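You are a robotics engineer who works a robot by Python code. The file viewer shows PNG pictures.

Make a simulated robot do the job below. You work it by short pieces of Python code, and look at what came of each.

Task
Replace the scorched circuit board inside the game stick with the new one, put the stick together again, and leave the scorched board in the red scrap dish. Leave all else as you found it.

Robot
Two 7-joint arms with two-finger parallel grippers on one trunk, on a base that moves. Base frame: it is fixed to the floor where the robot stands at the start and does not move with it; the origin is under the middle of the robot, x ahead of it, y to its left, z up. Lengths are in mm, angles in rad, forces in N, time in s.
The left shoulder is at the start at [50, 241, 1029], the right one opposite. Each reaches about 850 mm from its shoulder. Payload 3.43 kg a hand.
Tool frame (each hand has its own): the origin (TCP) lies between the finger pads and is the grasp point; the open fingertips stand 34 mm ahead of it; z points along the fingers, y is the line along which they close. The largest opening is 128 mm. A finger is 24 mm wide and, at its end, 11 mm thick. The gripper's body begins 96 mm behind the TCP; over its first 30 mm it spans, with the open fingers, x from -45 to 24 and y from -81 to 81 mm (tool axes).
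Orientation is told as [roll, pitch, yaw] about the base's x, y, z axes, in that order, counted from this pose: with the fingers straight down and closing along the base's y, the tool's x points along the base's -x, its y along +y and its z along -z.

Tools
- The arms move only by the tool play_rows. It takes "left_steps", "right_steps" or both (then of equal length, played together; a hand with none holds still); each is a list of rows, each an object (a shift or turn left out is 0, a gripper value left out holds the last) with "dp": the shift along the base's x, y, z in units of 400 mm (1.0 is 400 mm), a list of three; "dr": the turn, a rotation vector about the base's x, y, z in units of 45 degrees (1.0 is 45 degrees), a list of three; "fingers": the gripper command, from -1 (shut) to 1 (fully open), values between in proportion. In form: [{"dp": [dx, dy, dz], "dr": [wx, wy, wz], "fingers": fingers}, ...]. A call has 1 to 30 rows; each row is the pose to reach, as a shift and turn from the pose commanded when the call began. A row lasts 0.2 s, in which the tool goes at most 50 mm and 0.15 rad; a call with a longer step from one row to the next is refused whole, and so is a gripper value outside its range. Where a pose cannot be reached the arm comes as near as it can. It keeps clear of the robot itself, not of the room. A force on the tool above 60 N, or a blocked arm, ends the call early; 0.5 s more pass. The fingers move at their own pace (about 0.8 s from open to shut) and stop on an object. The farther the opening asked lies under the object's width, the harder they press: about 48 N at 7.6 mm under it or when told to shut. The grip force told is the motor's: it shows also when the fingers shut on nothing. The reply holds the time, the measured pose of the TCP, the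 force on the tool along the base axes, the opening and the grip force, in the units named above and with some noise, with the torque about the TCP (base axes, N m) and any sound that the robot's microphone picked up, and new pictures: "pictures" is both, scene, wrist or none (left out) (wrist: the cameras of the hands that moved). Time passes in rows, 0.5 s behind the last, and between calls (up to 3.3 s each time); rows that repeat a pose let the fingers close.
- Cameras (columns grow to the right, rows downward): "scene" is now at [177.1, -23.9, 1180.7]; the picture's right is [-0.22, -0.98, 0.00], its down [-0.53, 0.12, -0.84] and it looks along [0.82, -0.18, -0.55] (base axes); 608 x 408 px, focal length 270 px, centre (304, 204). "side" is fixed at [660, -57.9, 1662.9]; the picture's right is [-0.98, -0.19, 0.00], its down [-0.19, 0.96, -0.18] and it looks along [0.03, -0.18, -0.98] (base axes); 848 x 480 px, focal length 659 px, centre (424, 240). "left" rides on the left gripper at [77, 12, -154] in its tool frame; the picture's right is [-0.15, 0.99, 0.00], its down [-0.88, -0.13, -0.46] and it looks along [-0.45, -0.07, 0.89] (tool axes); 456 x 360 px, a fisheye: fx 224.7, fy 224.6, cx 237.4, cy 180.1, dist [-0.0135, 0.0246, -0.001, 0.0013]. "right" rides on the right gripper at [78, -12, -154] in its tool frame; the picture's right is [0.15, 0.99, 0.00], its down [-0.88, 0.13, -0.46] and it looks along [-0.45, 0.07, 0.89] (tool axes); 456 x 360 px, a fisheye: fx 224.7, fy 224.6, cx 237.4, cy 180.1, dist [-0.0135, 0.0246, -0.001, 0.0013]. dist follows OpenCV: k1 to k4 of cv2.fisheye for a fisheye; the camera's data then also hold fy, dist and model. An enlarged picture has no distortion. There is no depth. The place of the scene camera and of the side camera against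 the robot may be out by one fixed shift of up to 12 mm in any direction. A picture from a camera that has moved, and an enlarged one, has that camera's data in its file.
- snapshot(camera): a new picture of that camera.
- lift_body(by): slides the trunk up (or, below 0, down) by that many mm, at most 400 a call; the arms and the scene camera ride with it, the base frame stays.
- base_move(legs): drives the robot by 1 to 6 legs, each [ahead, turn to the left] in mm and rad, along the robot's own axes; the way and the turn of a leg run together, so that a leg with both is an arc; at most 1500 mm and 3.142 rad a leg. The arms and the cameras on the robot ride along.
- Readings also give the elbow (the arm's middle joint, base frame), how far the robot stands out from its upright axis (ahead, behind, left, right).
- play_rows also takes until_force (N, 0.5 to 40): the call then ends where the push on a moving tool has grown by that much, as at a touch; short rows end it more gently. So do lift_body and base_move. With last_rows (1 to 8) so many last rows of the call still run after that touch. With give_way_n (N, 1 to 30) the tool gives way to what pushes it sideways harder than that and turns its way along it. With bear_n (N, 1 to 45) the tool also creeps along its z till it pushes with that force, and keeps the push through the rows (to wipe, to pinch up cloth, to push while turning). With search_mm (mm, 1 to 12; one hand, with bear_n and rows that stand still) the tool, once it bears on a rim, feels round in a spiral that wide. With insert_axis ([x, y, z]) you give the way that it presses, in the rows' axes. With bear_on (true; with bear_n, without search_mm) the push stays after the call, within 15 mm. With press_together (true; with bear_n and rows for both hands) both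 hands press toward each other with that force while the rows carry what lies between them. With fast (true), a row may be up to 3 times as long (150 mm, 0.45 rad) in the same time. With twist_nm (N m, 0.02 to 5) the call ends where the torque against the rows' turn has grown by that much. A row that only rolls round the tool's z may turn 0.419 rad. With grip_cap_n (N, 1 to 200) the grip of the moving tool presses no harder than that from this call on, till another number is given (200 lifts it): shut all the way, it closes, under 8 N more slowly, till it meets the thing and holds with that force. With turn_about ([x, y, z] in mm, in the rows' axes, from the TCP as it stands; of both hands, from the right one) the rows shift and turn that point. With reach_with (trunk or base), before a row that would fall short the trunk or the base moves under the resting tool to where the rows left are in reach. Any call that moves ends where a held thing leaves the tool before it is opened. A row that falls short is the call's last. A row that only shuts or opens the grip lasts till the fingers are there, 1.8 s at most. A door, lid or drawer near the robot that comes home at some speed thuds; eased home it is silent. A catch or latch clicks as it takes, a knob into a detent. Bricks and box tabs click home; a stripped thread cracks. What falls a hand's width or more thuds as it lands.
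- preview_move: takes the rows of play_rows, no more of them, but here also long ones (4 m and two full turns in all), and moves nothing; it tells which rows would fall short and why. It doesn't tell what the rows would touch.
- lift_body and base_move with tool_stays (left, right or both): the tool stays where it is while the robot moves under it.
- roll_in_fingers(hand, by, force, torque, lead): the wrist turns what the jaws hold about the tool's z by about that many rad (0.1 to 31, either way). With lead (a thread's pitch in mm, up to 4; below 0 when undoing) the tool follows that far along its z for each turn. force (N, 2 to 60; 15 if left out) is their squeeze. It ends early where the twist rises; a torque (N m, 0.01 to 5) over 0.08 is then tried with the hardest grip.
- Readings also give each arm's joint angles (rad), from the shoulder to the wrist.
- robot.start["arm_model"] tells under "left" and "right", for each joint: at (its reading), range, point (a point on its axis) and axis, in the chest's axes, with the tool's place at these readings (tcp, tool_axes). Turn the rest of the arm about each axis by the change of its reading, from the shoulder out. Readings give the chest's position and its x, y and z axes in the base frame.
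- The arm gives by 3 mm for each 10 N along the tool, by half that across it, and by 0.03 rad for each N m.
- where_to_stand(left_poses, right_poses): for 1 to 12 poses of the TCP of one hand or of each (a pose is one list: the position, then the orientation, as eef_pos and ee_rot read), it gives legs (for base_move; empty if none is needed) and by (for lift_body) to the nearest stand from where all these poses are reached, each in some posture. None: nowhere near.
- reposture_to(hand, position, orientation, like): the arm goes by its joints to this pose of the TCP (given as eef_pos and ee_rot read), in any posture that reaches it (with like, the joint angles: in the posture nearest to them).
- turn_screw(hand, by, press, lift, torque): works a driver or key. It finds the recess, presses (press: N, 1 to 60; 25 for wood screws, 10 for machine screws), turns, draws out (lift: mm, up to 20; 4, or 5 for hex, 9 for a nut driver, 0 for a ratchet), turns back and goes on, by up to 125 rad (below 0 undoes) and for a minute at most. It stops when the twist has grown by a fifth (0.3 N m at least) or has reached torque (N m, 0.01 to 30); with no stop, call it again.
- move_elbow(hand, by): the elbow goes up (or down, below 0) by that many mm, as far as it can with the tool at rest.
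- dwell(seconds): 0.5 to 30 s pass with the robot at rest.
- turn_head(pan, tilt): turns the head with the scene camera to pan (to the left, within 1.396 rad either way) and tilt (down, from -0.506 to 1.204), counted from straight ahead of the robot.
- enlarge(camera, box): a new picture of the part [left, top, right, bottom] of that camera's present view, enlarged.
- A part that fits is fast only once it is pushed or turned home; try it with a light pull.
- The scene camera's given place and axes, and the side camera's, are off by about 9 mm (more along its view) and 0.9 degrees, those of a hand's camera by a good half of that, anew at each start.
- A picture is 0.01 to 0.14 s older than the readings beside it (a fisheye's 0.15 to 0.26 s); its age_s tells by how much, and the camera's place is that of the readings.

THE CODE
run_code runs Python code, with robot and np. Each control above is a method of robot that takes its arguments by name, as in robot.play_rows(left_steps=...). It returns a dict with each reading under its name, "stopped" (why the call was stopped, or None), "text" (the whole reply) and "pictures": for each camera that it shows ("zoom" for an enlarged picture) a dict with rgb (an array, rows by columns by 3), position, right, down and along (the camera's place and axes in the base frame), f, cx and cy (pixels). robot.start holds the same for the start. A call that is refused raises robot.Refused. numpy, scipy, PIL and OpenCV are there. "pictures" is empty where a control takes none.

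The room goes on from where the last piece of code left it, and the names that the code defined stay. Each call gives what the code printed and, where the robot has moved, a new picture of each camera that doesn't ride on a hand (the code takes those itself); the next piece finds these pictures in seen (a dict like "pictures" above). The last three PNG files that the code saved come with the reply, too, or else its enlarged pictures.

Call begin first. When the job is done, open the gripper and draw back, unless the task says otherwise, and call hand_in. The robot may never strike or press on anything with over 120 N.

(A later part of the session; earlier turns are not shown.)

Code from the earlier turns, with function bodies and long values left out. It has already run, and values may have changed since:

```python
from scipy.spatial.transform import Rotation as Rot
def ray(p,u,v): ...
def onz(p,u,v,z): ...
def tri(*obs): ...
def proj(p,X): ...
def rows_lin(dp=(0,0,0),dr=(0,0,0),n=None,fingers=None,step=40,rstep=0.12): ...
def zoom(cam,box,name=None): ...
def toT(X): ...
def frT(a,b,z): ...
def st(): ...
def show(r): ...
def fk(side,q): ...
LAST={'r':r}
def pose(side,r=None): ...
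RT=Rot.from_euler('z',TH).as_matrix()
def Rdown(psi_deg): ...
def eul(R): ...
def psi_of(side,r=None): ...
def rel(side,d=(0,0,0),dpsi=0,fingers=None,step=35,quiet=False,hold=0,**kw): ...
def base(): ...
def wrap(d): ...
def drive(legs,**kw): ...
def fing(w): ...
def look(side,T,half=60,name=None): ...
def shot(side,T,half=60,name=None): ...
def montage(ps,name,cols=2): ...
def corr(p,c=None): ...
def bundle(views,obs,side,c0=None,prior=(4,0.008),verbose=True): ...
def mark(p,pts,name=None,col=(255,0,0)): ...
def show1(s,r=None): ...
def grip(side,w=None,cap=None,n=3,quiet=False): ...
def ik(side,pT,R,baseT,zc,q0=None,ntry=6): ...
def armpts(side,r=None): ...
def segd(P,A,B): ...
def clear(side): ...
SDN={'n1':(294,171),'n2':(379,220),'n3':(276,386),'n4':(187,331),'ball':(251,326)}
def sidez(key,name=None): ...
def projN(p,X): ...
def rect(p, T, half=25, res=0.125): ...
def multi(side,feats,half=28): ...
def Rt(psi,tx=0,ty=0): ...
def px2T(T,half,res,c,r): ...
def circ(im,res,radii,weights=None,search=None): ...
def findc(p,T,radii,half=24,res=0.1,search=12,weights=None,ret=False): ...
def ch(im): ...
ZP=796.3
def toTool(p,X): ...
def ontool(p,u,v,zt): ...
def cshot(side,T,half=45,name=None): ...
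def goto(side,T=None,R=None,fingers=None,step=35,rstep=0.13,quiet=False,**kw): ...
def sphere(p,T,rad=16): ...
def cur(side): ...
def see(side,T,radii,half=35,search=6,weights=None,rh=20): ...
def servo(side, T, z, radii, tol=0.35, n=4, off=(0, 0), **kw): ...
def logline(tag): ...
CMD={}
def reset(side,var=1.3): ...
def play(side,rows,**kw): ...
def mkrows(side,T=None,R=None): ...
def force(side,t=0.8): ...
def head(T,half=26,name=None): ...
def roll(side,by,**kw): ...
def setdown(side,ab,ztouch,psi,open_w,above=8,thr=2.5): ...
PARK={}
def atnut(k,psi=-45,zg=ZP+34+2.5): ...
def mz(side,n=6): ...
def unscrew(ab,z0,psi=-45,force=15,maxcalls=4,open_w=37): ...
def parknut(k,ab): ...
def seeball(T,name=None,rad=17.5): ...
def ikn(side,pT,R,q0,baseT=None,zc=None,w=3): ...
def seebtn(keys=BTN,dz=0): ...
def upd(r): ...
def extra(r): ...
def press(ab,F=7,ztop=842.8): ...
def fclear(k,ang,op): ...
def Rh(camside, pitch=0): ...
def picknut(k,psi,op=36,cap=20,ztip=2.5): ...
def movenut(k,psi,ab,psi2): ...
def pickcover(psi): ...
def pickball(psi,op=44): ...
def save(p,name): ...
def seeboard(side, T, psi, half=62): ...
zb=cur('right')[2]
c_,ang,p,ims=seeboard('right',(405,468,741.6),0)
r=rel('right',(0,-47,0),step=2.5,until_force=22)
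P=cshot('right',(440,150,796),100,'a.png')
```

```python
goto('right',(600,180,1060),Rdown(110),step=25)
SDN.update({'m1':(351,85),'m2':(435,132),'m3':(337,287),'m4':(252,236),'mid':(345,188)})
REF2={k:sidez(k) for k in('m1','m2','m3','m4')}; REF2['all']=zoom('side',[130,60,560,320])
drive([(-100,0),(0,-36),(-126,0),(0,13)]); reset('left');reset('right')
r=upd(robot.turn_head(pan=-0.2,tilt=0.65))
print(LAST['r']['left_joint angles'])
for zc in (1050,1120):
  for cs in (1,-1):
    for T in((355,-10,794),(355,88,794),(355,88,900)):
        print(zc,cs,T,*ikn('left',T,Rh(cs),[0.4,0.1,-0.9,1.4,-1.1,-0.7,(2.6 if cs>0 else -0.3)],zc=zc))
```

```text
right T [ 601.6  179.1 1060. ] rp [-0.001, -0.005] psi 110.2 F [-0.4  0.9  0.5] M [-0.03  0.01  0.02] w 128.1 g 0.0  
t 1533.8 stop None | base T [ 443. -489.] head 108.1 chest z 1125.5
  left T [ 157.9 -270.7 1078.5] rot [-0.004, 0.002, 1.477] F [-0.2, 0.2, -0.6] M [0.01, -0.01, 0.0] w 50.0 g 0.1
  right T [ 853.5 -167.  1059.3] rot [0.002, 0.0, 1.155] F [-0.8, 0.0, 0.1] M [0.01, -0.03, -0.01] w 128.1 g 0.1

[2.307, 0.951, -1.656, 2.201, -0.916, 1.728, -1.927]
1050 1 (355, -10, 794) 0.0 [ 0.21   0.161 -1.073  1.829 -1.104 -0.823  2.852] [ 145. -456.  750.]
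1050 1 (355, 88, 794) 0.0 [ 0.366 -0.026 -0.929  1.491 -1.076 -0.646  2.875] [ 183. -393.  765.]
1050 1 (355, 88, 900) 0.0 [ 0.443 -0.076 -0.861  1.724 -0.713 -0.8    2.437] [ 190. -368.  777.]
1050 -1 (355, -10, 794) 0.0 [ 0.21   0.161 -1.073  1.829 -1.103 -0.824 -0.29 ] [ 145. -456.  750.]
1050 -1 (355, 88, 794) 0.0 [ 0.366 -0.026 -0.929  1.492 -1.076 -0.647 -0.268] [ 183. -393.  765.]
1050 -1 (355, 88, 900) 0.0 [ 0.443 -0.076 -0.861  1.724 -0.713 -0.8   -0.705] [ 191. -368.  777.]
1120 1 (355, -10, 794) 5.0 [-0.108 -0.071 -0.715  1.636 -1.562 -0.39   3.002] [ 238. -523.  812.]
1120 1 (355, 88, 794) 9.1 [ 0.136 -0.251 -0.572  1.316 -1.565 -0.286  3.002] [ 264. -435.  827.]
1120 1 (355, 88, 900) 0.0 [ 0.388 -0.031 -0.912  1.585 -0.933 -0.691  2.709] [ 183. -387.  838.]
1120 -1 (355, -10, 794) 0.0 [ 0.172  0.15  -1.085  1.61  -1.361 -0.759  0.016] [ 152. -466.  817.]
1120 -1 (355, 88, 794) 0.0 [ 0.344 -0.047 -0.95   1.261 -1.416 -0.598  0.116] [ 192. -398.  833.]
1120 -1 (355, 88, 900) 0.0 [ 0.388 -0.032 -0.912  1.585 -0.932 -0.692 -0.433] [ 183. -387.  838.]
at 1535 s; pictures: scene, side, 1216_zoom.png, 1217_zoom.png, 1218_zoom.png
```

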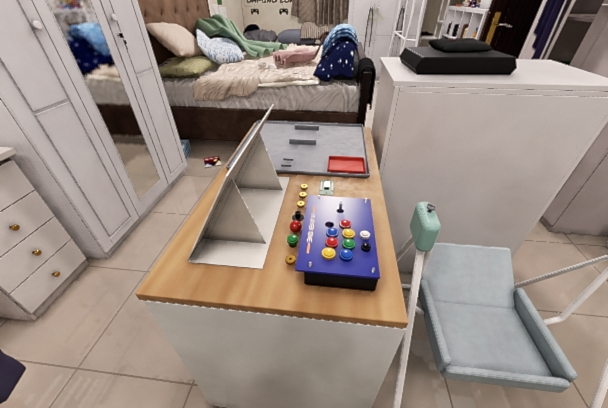

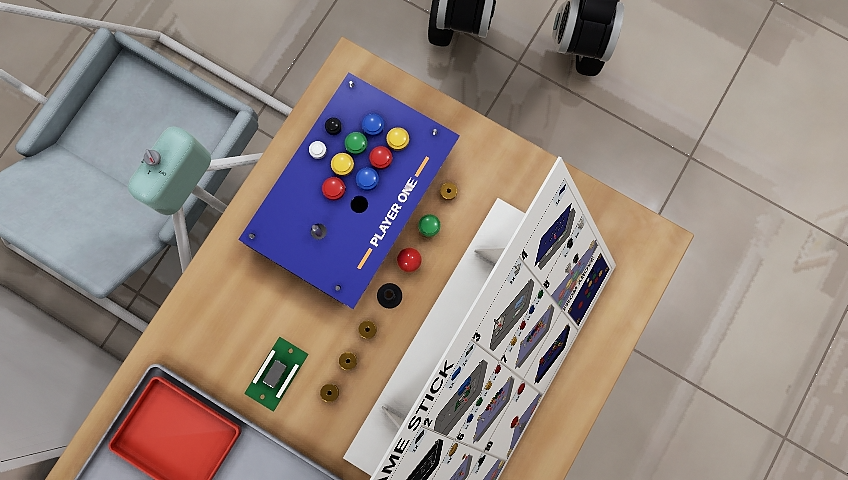

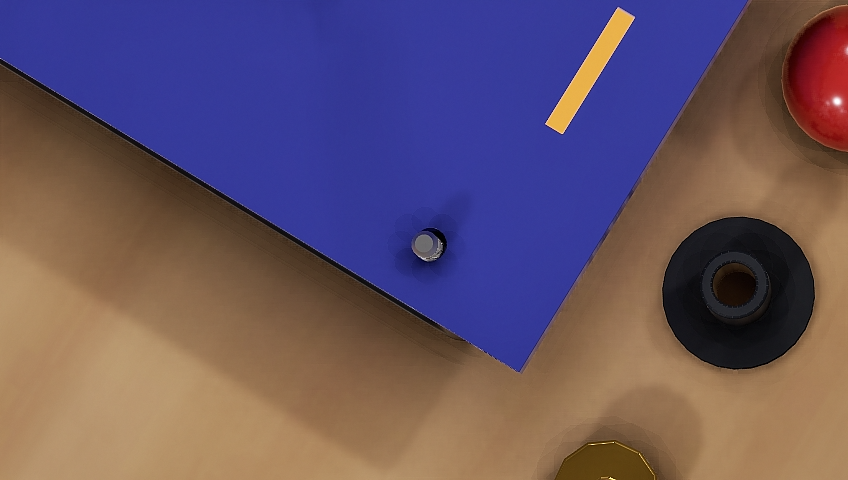

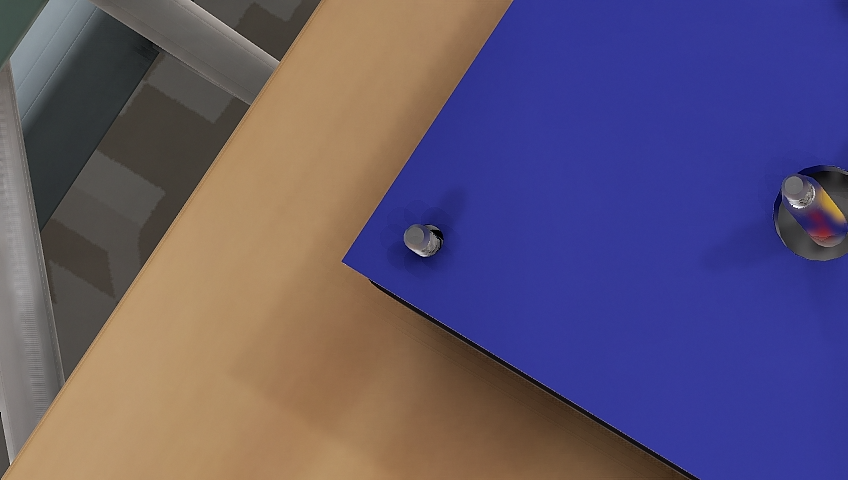

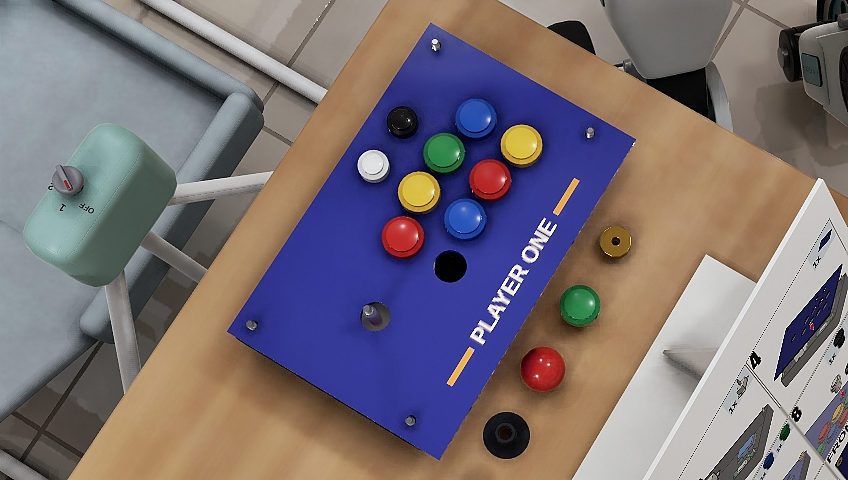

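```python
T=(300,-110,930)
e,q,el=ikn('left',T,Rh(-1),[0.3,0.3,-1.0,1.9,-1.0,-0.8,-0.5]); print(e,q,el)
try:
    r=upd(robot.reposture_to(hand='left',position=list(frT(*T)),orientation=eul(Rh(-1)),like=[float(x) for x in q])); reset('left'); show1('left'); clear('left')
    print(Rot.from_matrix(pose('left')[1]@Rh(-1).T).as_rotvec())
except robot.Refused as ex: print(ex)
save(robot.snapshot(camera='left')['pictures']['left'],'a.png')
```

```text
0.0 [ 0.144  0.482 -1.158  2.327 -1.01  -1.029 -0.406] [  62. -510.  846.]
left T [ 299.3 -109.   929.5] rp [1.569, 0.002] psi -0.1 F [ 0.1 -0.1  0.4] M [-0.01  0.03  0.03] w 50.0 g 0.2  
left axis distance to sheet: upper 511.0 fore 454.0 hand 232.0 elbow [   4. -395.  914.] q [0.695, 0.559, -1.67, 2.332, -0.913, -1.442, -0.112]
[-0.001  0.002 -0.001]
at 1540 s; pictures: scene, side, a.png
```

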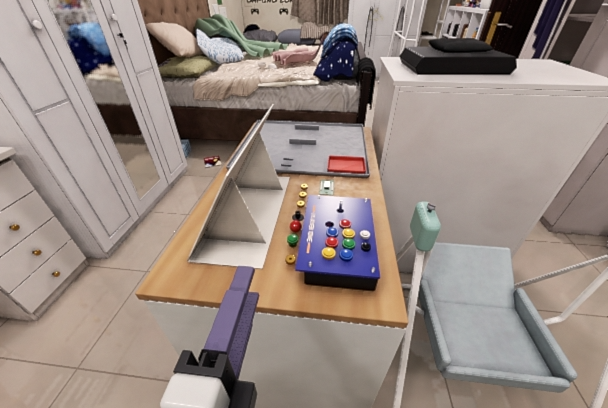

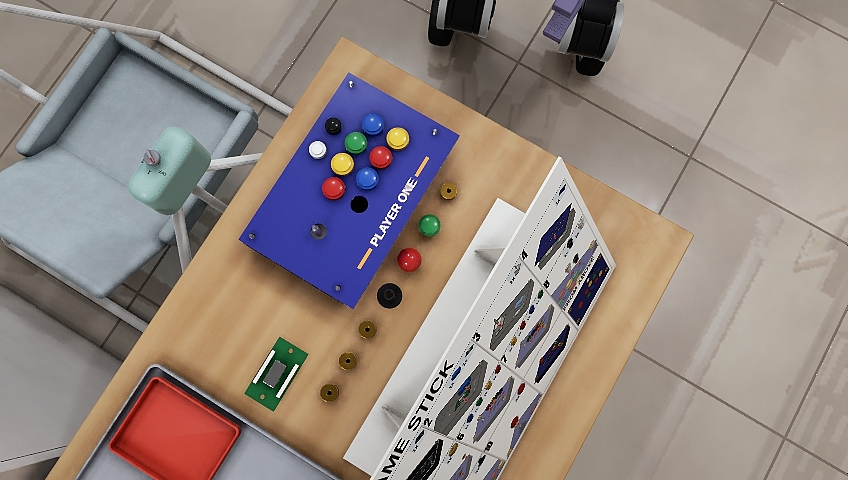

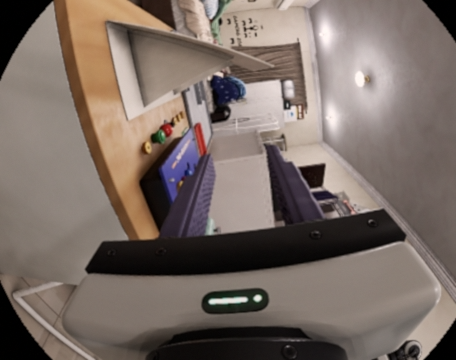

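```python
RH=Rot.from_euler('z',-0.65,degrees=True).as_matrix()@Rh(-1)
goto('left',(355,-20,830),RH,fingers=fing(20),step=20)
goto('left',(355,14,794.3),RH,step=8); clear('left')
pL=shot('left',(360,62,794),45); H=head((360,62,790),22)
SDN['lip']=(462,125); Sd=sidez('lip')
montage([pL,H],'a.png'); save(Sd,'b.png')
```

```text
left T [354.4 -21.3 832.2] rp [1.575, -0.004] psi -0.6 F [-0.8  0.2  0.4] M [ 0.   -0.01  0.03] w 22.3 g 0.1  
left T [356.7  13.1 795.8] rp [1.571, 0.003] psi -0.5 F [ 0.1 -0.1 -0.6] M [ 0.03 -0.01 -0.01] w 19.8 g 0.0  
left axis distance to sheet: upper 444.0 fore 381.0 hand 237.0 elbow [  95. -346.  886.] q [0.681, 0.208, -1.663, 1.529, -0.997, -1.175, 0.272]
at 1544 s; pictures: scene, side, a.png, b.png
```

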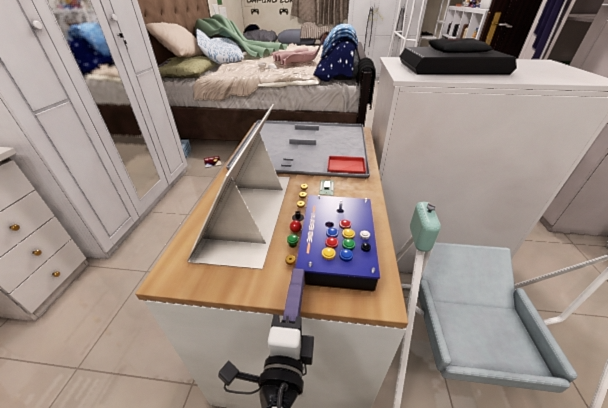

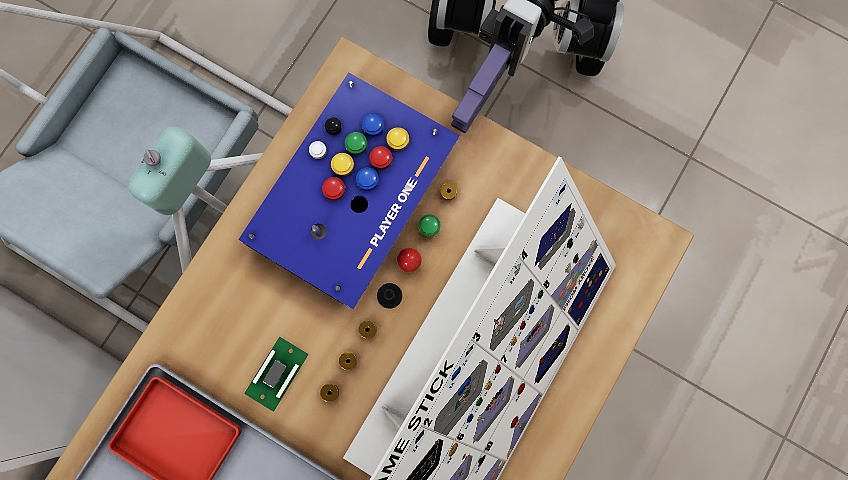

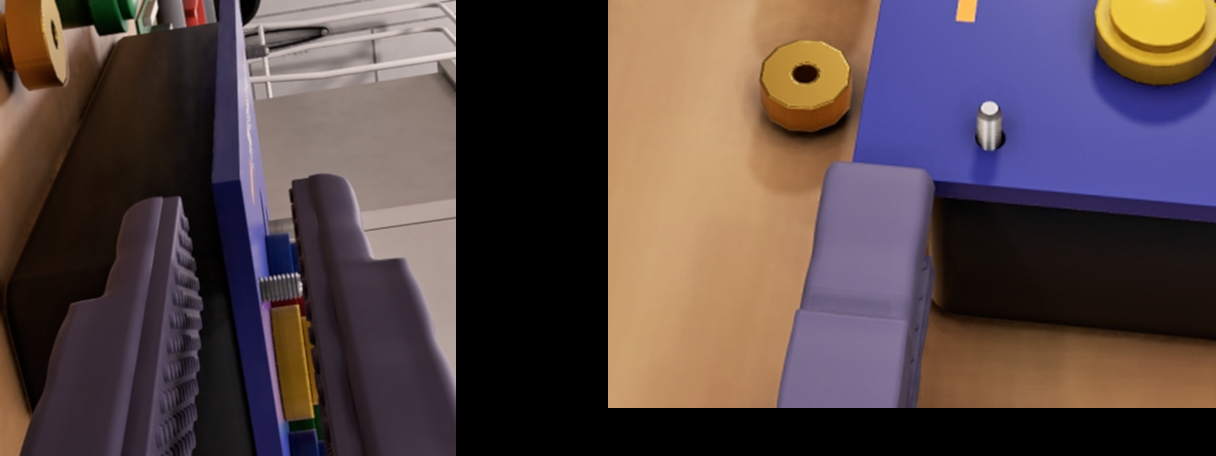

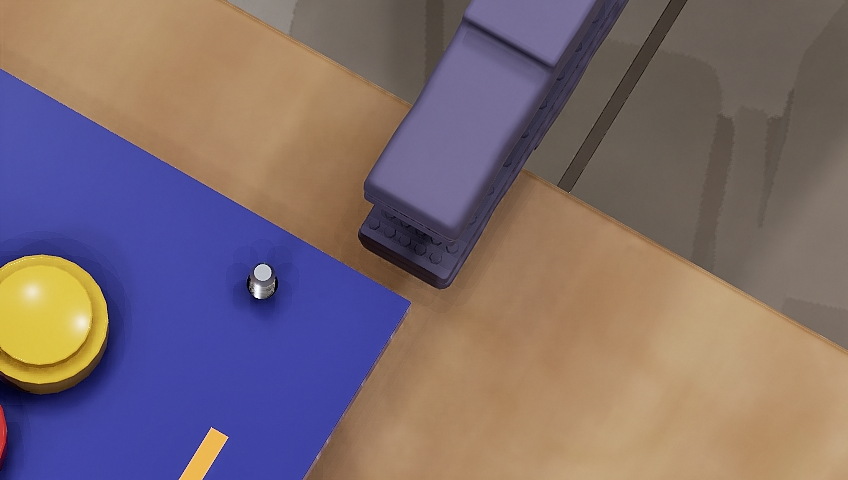

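```python
goto('left',(354.0,20,794.0),RH,step=4,quiet=True)
r=rel('left',(0.8,68,0),step=3,until_force=2.5)
print(force('left'))
pL=shot('left',(360,90,794),50); H=head((360,70,790),30); Sd=zoom('side',[380,80,540,170])
montage([pL,H],'a.png'); save(Sd,'b.png')
```

```text
left T [354.   26.6 793. ] rp [1.57, 0.003] psi -0.5 F [-0.2 -0.8 -0.2] M [ 0.03  0.   -0.03] w 19.8 g 0.0 STOP:stopped in row 4 (left hand): the force on the tool changed by as much as was asked; the commanded pose now li 
(array([-0.4, -0.4, -0.2]), array([0.009, 0.003, 0.02 ]))
at 1548 s; pictures: scene, side, a.png, b.png
```

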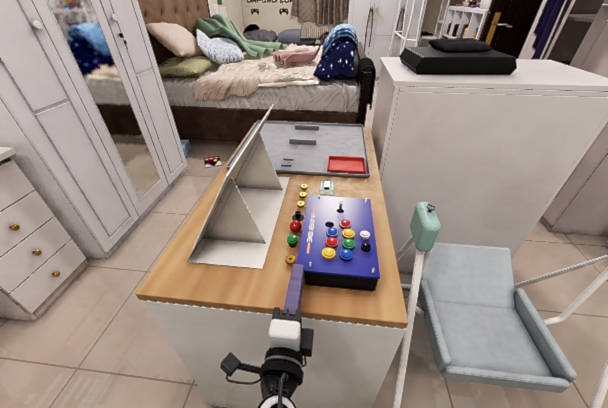

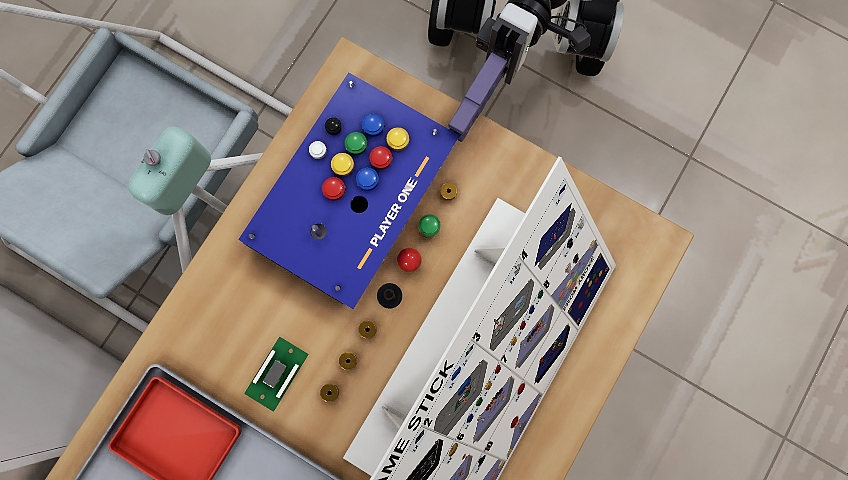

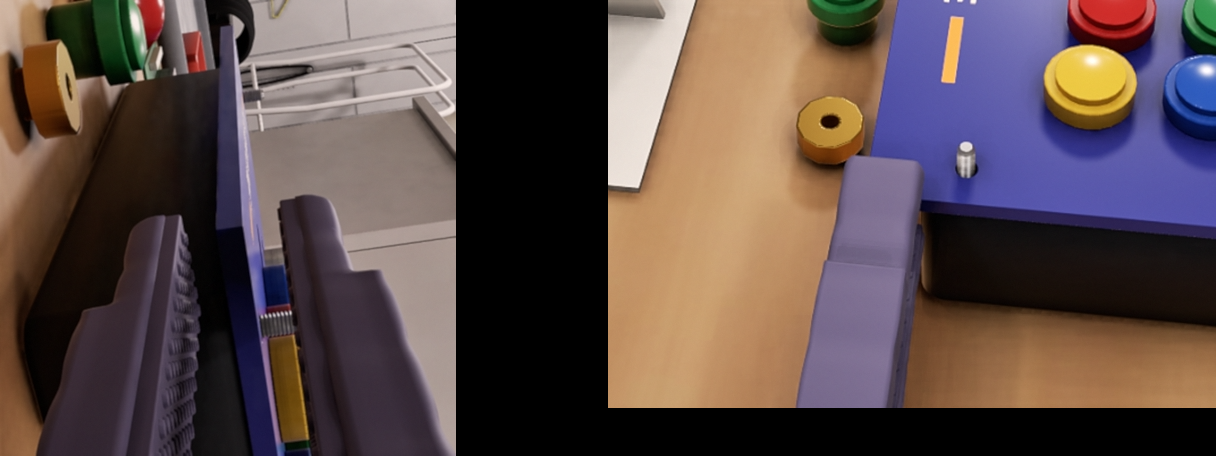

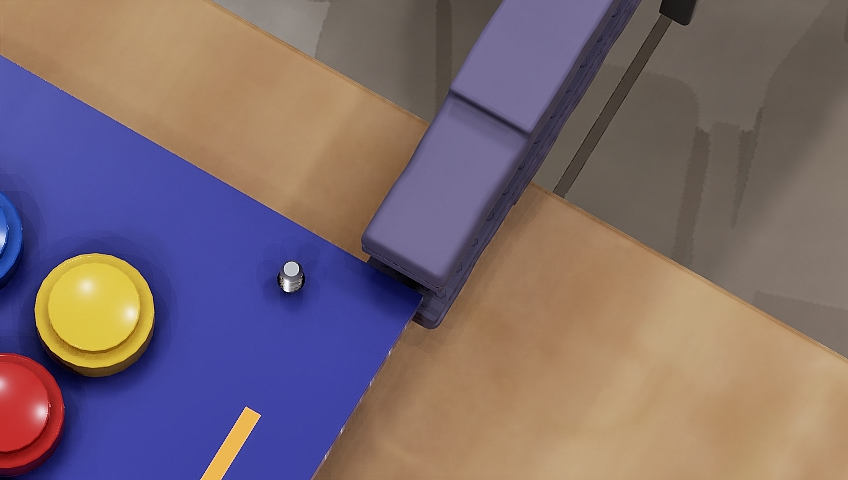

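```python
goto('left',(351.5,20,794.0),RH,step=3)
r=rel('left',(0.8,68,0),step=3,until_force=2.5)
print(force('left'))
pL=shot('left',(360,90,794),50); H=head((360,70,790),30); Sd=zoom('side',[380,80,540,170])
montage([pL,H],'a.png'); save(Sd,'b.png')
```

```text
left T [351.   19.8 794.3] rp [1.57, 0.003] psi -0.5 F [-0.1 -0.4 -0.6] M [ 0.    0.02 -0.02] w 19.8 g 0.0  
left T [351.4  87.9 794.3] rp [1.571, 0.003] psi -0.5 F [-0.3 -0.   0.2] M [0.01 0.01 0.03] w 19.8 g 0.1  
(array([-0.1, -0. , -0.3]), array([ 0.003,  0.022, -0.01 ]))
at 1555 s; pictures: scene, side, a.png, b.png
```

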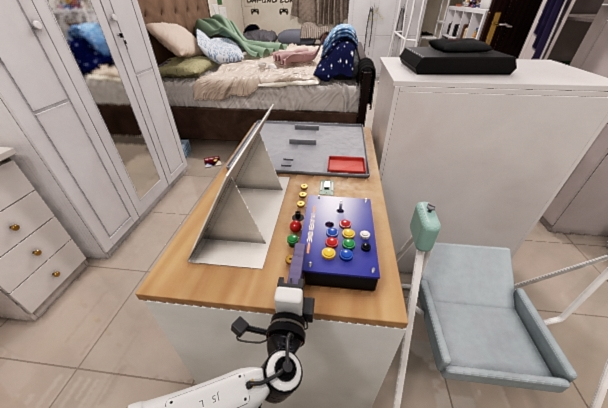

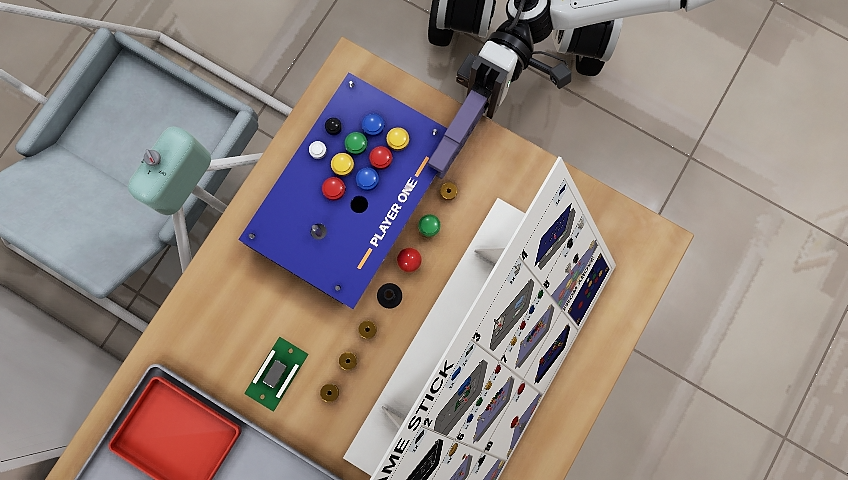

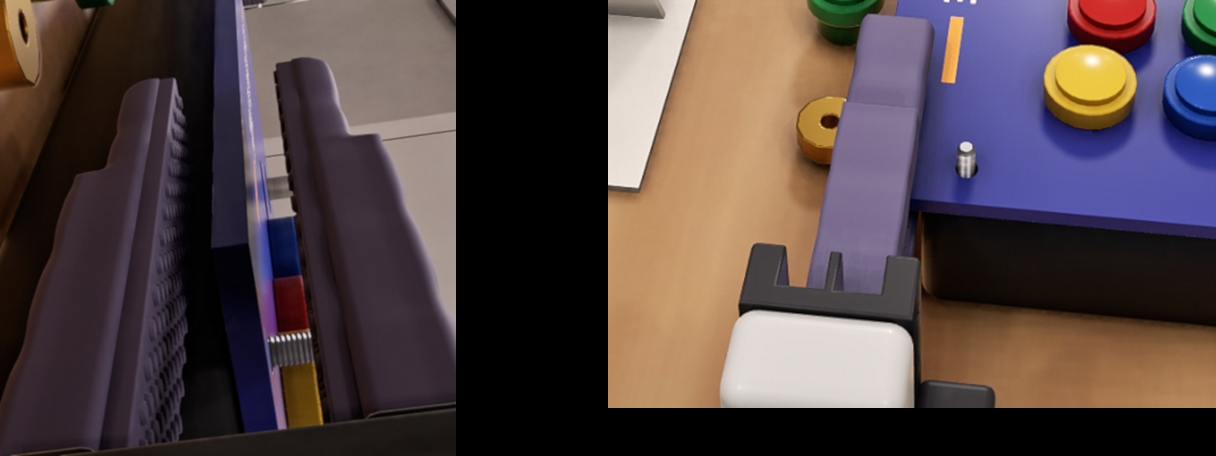

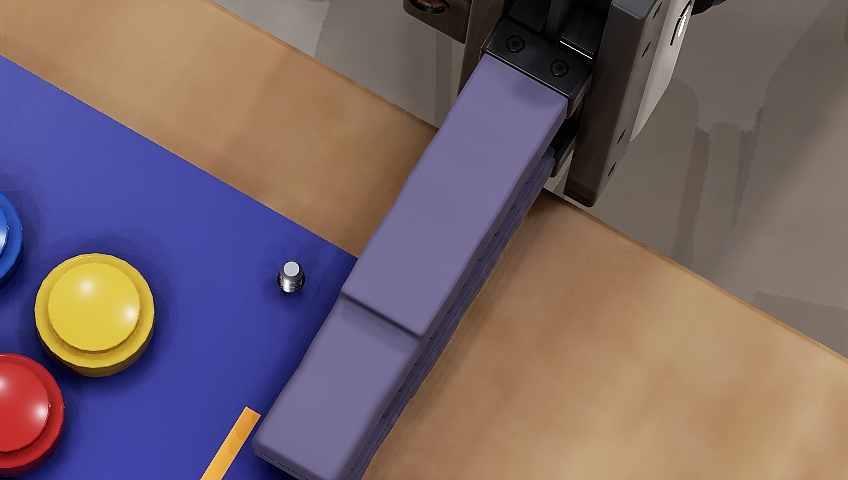

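```python
r=rel('left',(6,0,0),step=0.5,until_force=2.0); print(force('left'))
rel('left',(-0.5,0,0),quiet=True)
grip('left',None,200); print(force('left',1.5))
LG=dict(tcp=cur('left'),R=pose('left')[1],cmd=CMD['left']['p'].copy(),cmdR=CMD['left']['R'].copy())
LG['head']=head((445,150,790),55); LG['pic']=shot('left',(400,90,794),70)
for i in range(2):
    rel('left',(0,0,2),step=0.5); print(force('left'))
H=head((445,150,790),55); pL=shot('left',(400,90,794),70)
montage([LG['head'],H,LG['pic'],pL],'a.png')
```

```text
left T [352.6  87.5 793. ] rp [1.57, 0.002] psi -0.6 F [-0.9  0.2  0.2] M [-0.04 -0.01 -0.01] w 19.8 g 0.1 STOP:stopped in row 5 (left hand): the force on the tool changed by as much as was asked; the commanded pose now li 
(array([-1.2,  0.3, -0.5]), array([ 0.016, -0.016, -0.01 ]))
left T [352.3  87.5 792.7] rp [1.571, -0.002] psi -0.7 F [-0.2  0.7 -0.7] M [ 0.01  0.   -0.02] w 5.9 g 48.0  
(array([ 0.3, -0.8,  0.3]), array([ 0.018,  0.038, -0.02 ]))
left T [352.   87.3 795.9] rp [1.563, 0.003] psi -0.6 F [-0.4 -0.7 -3.2] M [-0.39  0.32  0.  ] w 5.9 g 48.2  
(array([ 0.4, -0.8, -3.2]), array([-0.273,  0.233,  0.02 ]))
left T [352.7  86.9 797. ] rp [1.56, 0.006] psi -0.6 F [ 0.3  0.7 -3.5] M [-0.3   0.26 -0.01] w 5.9 g 48.0  
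(array([ 0.9,  1.7, -2.9]), array([-0.343,  0.282,  0.01 ]))
at 1566 s; pictures: scene, side, a.png
```

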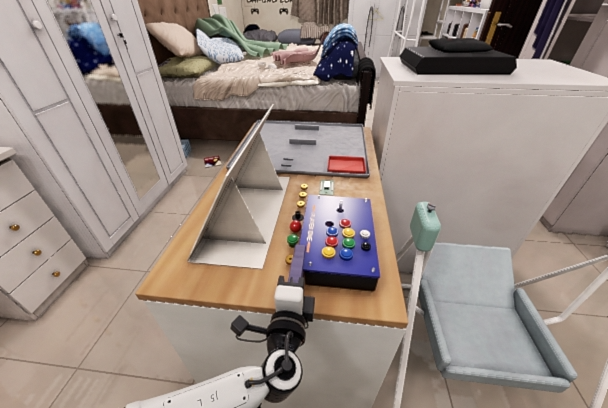

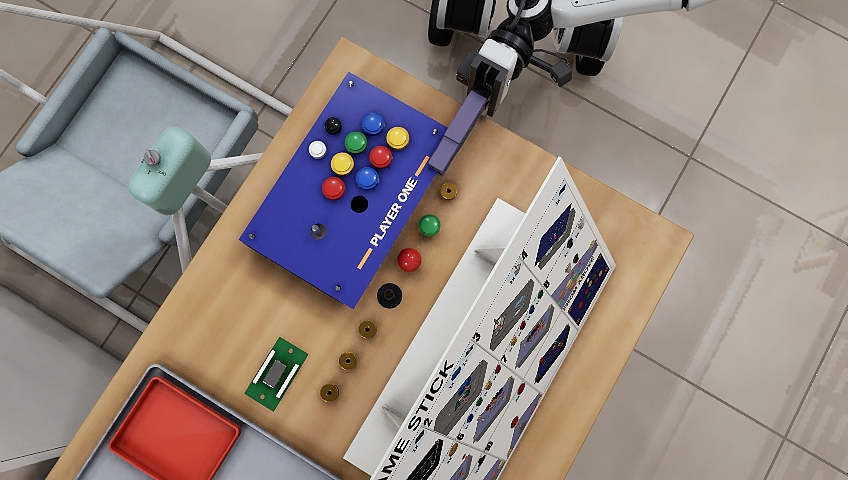

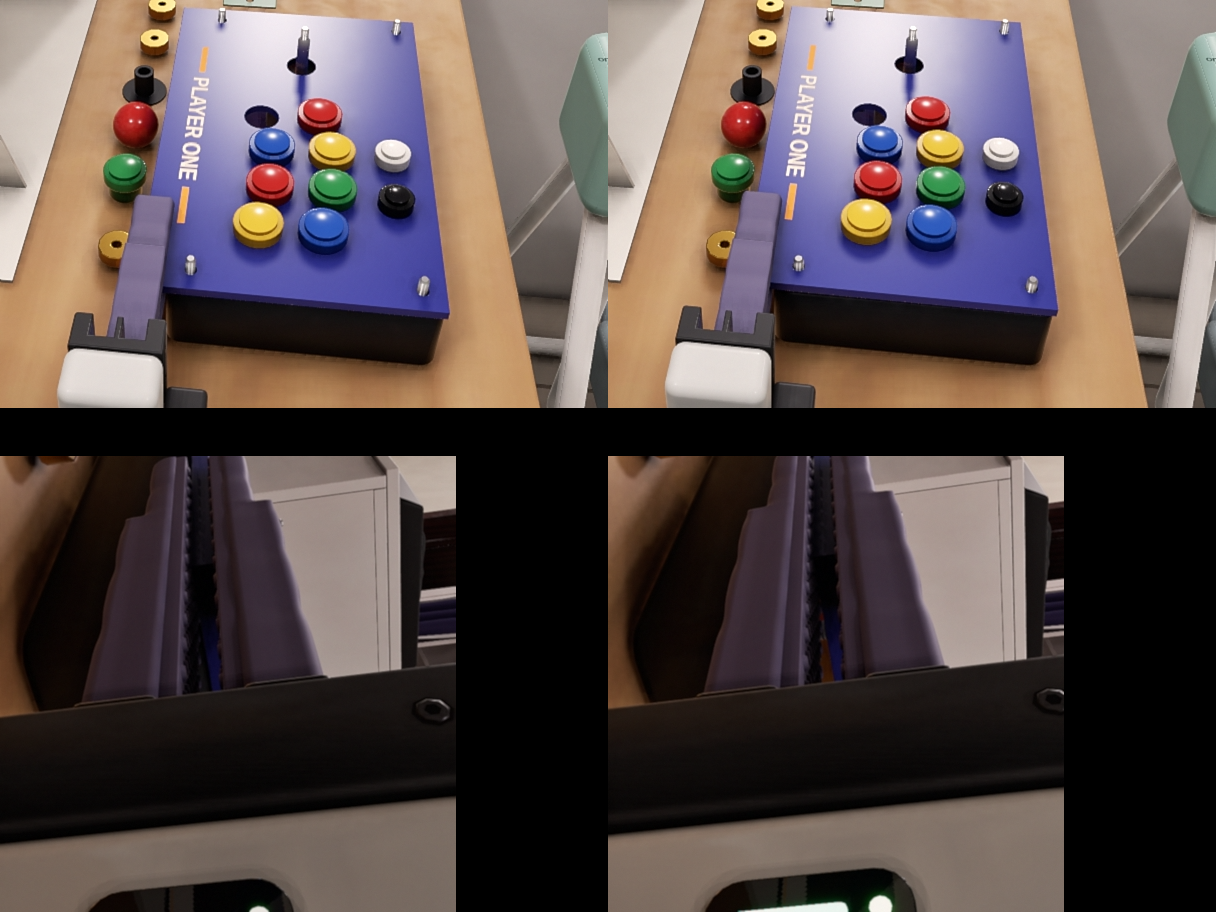

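```python
r=play('left',rows_lin((0,0,0),RT@np.array([0.008,-0.008,0]),n=3)); show1('left')
r=rel('left',(0,0,14),step=1,until_force=5); print(force('left'))
H1=head((445,150,790),55)
if not r['stopped']:
    r=rel('left',(0,0,40),step=2,until_force=5); print(force('left'))
H2=head((445,150,810),65)
montage([H1,H2],'a.png')
```

```text
left T [351.3  88.5 796.2] rp [1.568, 0.004] psi -0.6 F [-0.  -1.4 -4.6] M [-0.41  0.36  0.  ] w 5.9 g 48.5  
left T [354.1  87.1 811.3] rp [1.563, 0.002] psi -0.5 F [ 0.   1.8 -4.5] M [-0.49  0.38  0.03] w 5.9 g 47.5  
(array([ 0.6,  2.3, -4.7]), array([-0.541,  0.361,  0.03 ]))
left T [351.   88.2 852.1] rp [1.577, -0.004] psi -0.7 F [-0.6  0.4 -3.9] M [-0.41  0.33 -0.01] w 5.9 g 48.2  
(array([-0.3, -0.1, -3.4]), array([-0.392,  0.36 ,  0.02 ]))
at 1576 s; pictures: scene, side, a.png
```

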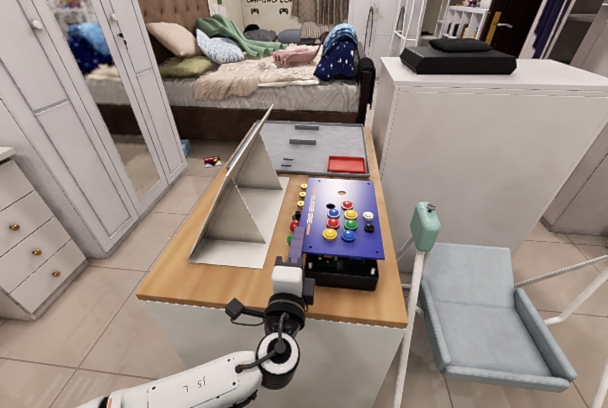

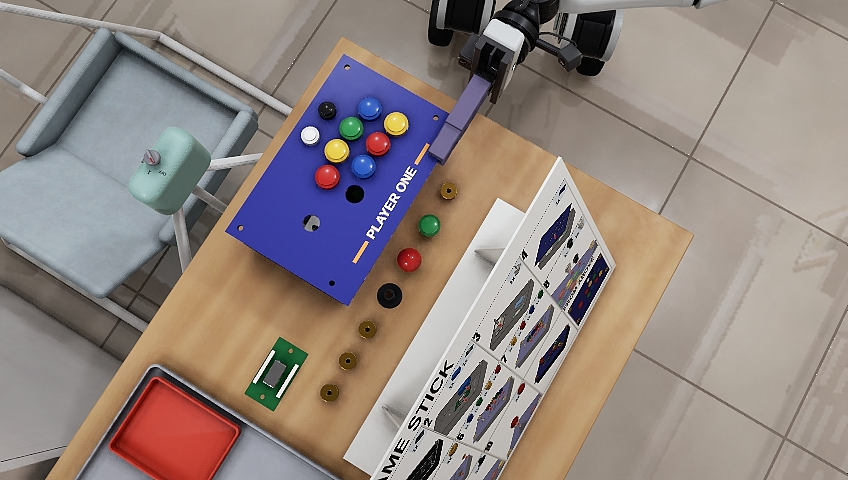

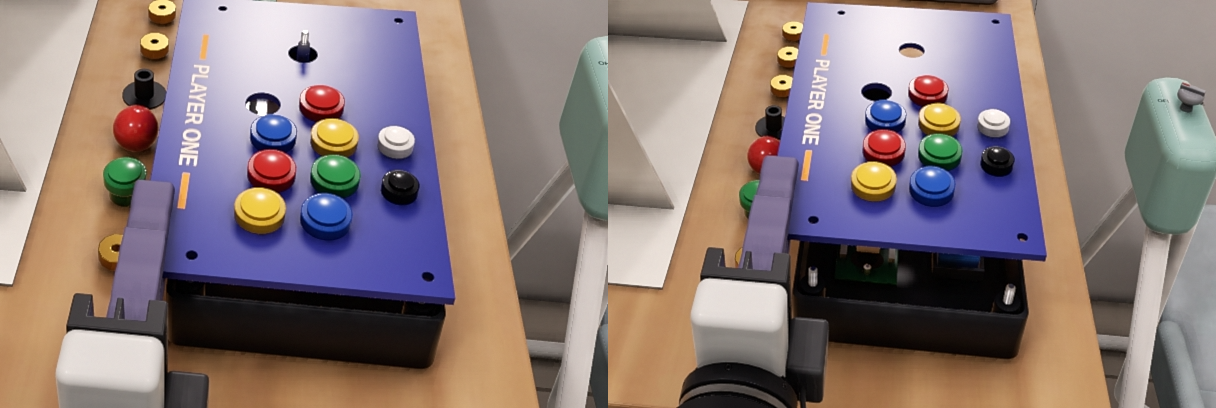

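```python
LUP=dict(cmd=CMD['left']['p'].copy(),cmdR=CMD['left']['R'].copy(),tcp=cur('left'),R=pose('left')[1],q=LAST['r']['left_joint angles'],base=base(),zc=LAST['r']['chest position'][2])
LUP['side']=zoom('side',[130,40,560,320])
LREF=shot('left',cur('left')+[10,60,0],80)
RC=CMD['left']['R'].copy()
goto('left',(351,80,960),None,step=12); clear('left')
goto('left',(340,60,1085),None,step=15); clear('left')
RP=Rot.from_euler('z',18,degrees=True).as_matrix()@RC
print(robot.preview_move(left_steps=rows_lin(RT@np.array([-380,-80,0]),(0,0,np.radians(18))))['text'])
goto('left',(-40,-20,1085),RP,step=15); clear('left'); print(force('left'))
L2=look('left',toT(pose('left')[0]+pose('left')[1]@[-10,0,60]),80)
SDN['case']=(350,190); Sd=zoom('side',[150,60,560,320])
montage([LREF,L2],'a.png'); save(Sd,'b.png')
```

```text
left T [352.5  76.9 960.3] rp [1.581, -0.01] psi -0.5 F [-0.7 -0.  -3.8] M [-0.43  0.31 -0.03] w 5.9 g 47.7  
left axis distance to sheet: upper 397.0 fore 288.0 hand 140.0 elbow [  79. -291.  946.] q [0.937, 0.201, -1.45, 1.747, -0.59, -1.155, -0.077]
left T [ 339.1   59.7 1084.9] rp [1.581, -0.01] psi -0.5 F [ 1.1 -1.  -5.2] M [-0.4   0.37  0.03] w 5.9 g 48.0  
left axis distance to sheet: upper 385.0 fore 300.0 hand 142.0 elbow [  62. -266.  997.] q [1.119, 0.227, -1.293, 1.979, -0.281, -1.316, -0.311]
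every row is in reach
left T [ -42.1  -20.1 1083.2] rp [1.574, -0.007] psi 17.4 F [-0.5 -0.2 -4.1] M [-0.49  0.19  0.01] w 5.9 g 47.9  
left axis distance to sheet: upper 623.0 fore 398.0 hand 288.0 elbow [-107. -514. 1070.] q [0.944, 1.258, -1.025, 2.173, -0.136, -0.846, -0.063]
(array([ 0.5, -0.2, -2.7]), array([-0.484,  0.201,  0.01 ]))
at 1587 s; pictures: scene, side, a.png, b.png
```

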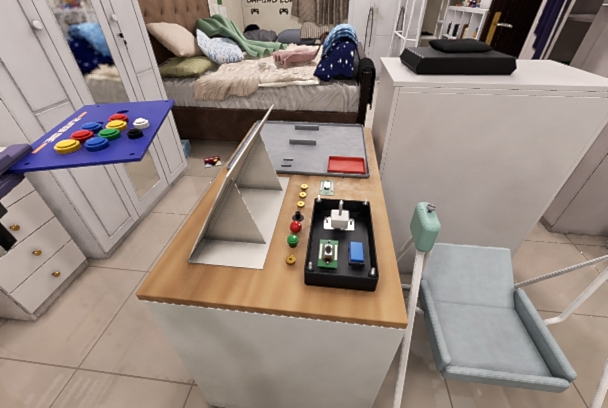

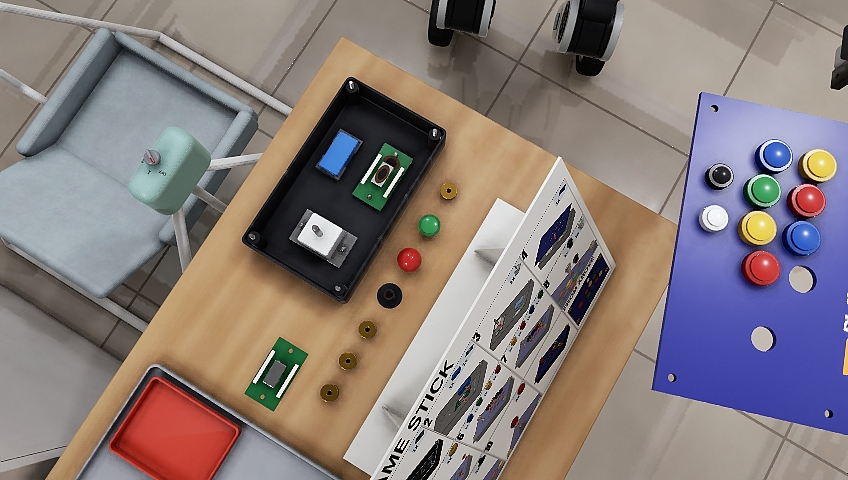

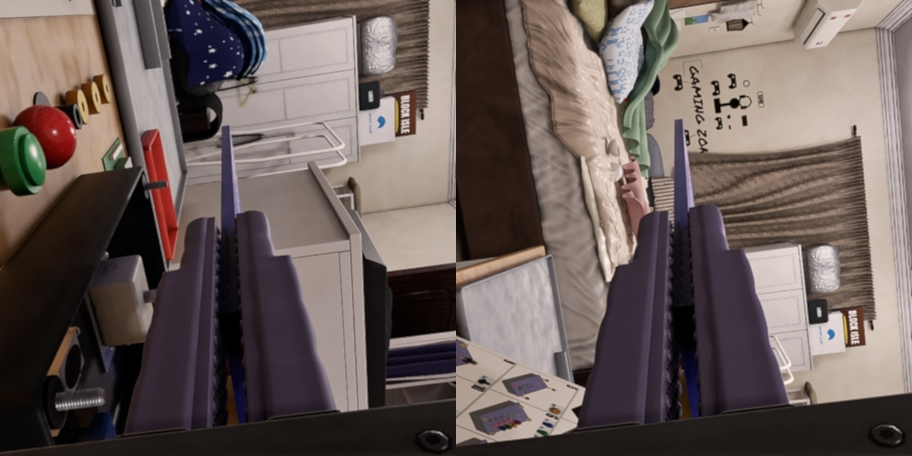

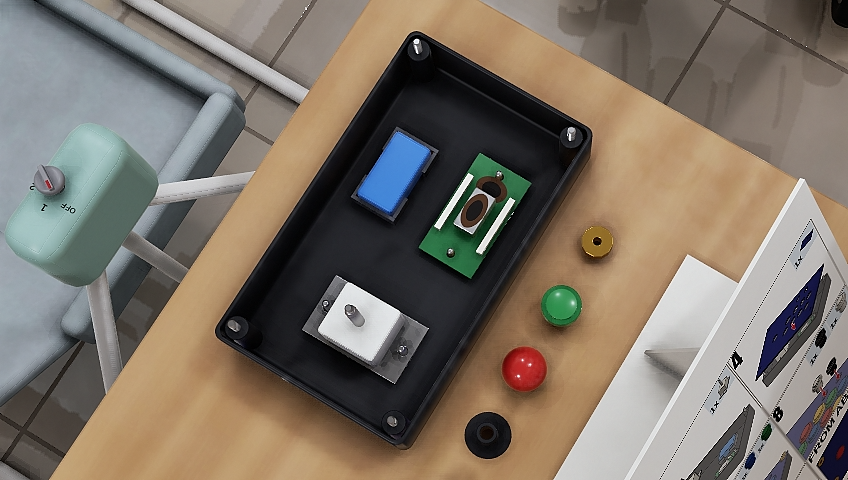

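```python
def panelmon():
    p=zoom('left',[205,110,275,180]); im=np.asarray(p['rgb']).astype(int)
    return p
PM0=panelmon()
a,b,h=base(); d=np.array([360-a,-286-b]); ang=np.degrees(np.arctan2(d[1],d[0]))
drive([(0,ang-h),(np.linalg.norm(d),0),(0,133-ang)]); reset('left'); reset('right')
r=upd(robot.turn_head(pan=-0.8,tilt=0.75))
PM1=panelmon(); montage([PM0,PM1],'a.png'); clear('right')
```

```text
t 1597.0 stop None | base T [ 362. -291.] head 132.7 chest z 1127.0
  left T [-272.2  -64.6 1083.7] rot [1.577, -0.011, 0.39] F [0.4, 0.3, -4.9] M [-0.5, 0.17, 0.01] w 5.9 g 48.0
  right T [ 602.1  173.7 1059.6] rot [0.003, 0.002, 1.581] F [-0.7, -0.3, -0.5] M [0.0, 0.0, -0.04] w 128.1 g 0.0

right axis distance to sheet: upper 356.0 fore 474.0 hand 382.0 elbow [ 798.  -37. 1212.] q [1.166, 2.241, -0.761, 2.142, -1.086, 1.822, -2.681]
at 1598 s; pictures: scene, side, a.png
```

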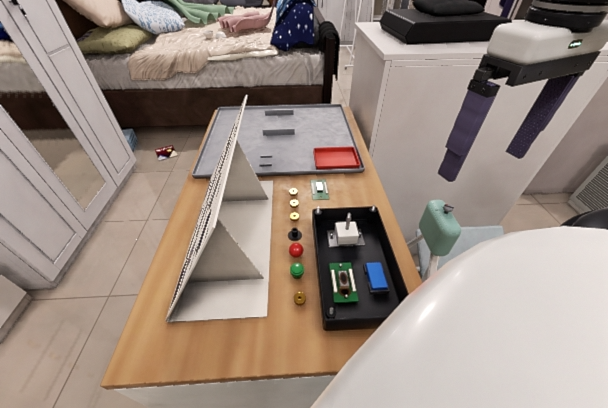

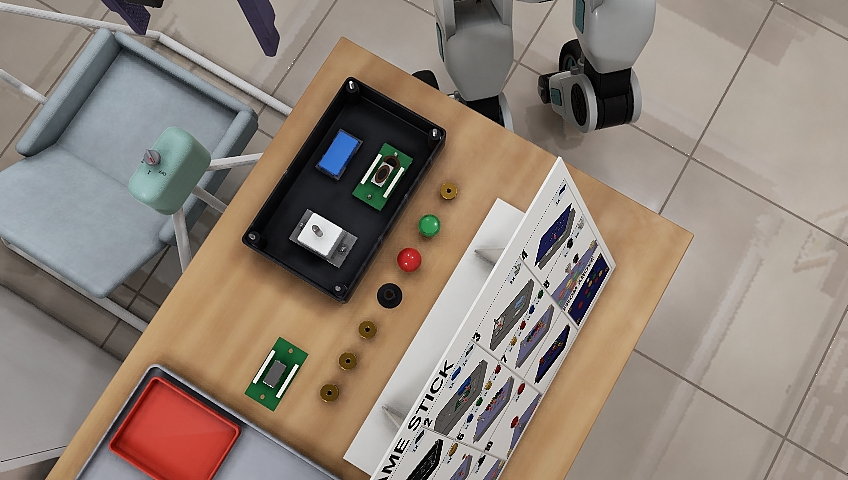

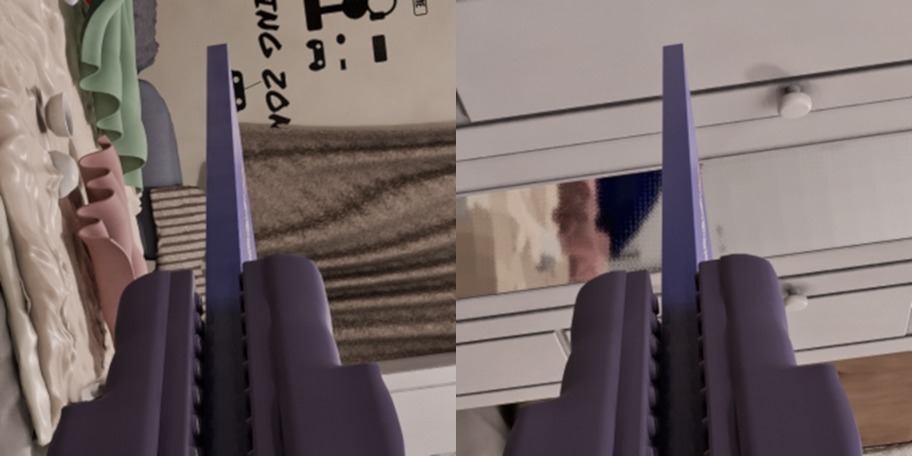

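```python
goto('right',(470,260,1000),Rdown(90),fingers=fing(90),step=25,quiet=True)
goto('right',(412,200,880),Rdown(90),step=20); clear('right')
print(toT(onz(Sd,475,215,755)))
A1=cshot('right',(410,150,755),50)
goto('right',(405,150,880),Rdown(0),step=20); clear('right')
A2=cshot('right',(410,150,755),50)
H=head((410,150,755),25)
montage([A1,A2,H],'a.png',2)
```

```text
right T [412.5 199.4 880.3] rp [-0.003, 0.0] psi 89.8 F [ 0.1 -0.3  0.5] M [ 0.03  0.01 -0.02] w 91.1 g 0.0  
right axis distance to sheet: upper 356.0 fore 215.0 hand 189.0 elbow [ 706.  146. 1103.] q [0.585, 1.478, -0.59, 2.234, -1.634, 1.62, -1.682]
[419.804 151.95  755.   ]
right T [405.7 148.9 878.3] rp [0.004, -0.007] psi -0.1 F [-0.3  0.8 -0.3] M [ 0.03 -0.01 -0.02] w 89.8 g 0.0  
right axis distance to sheet: upper 356.0 fore 208.0 hand 181.0 elbow [ 702.  148. 1096.] q [0.567, 1.454, -0.574, 2.403, -1.644, 1.649, 0.066]
at 1607 s; pictures: scene, side, a.png
```

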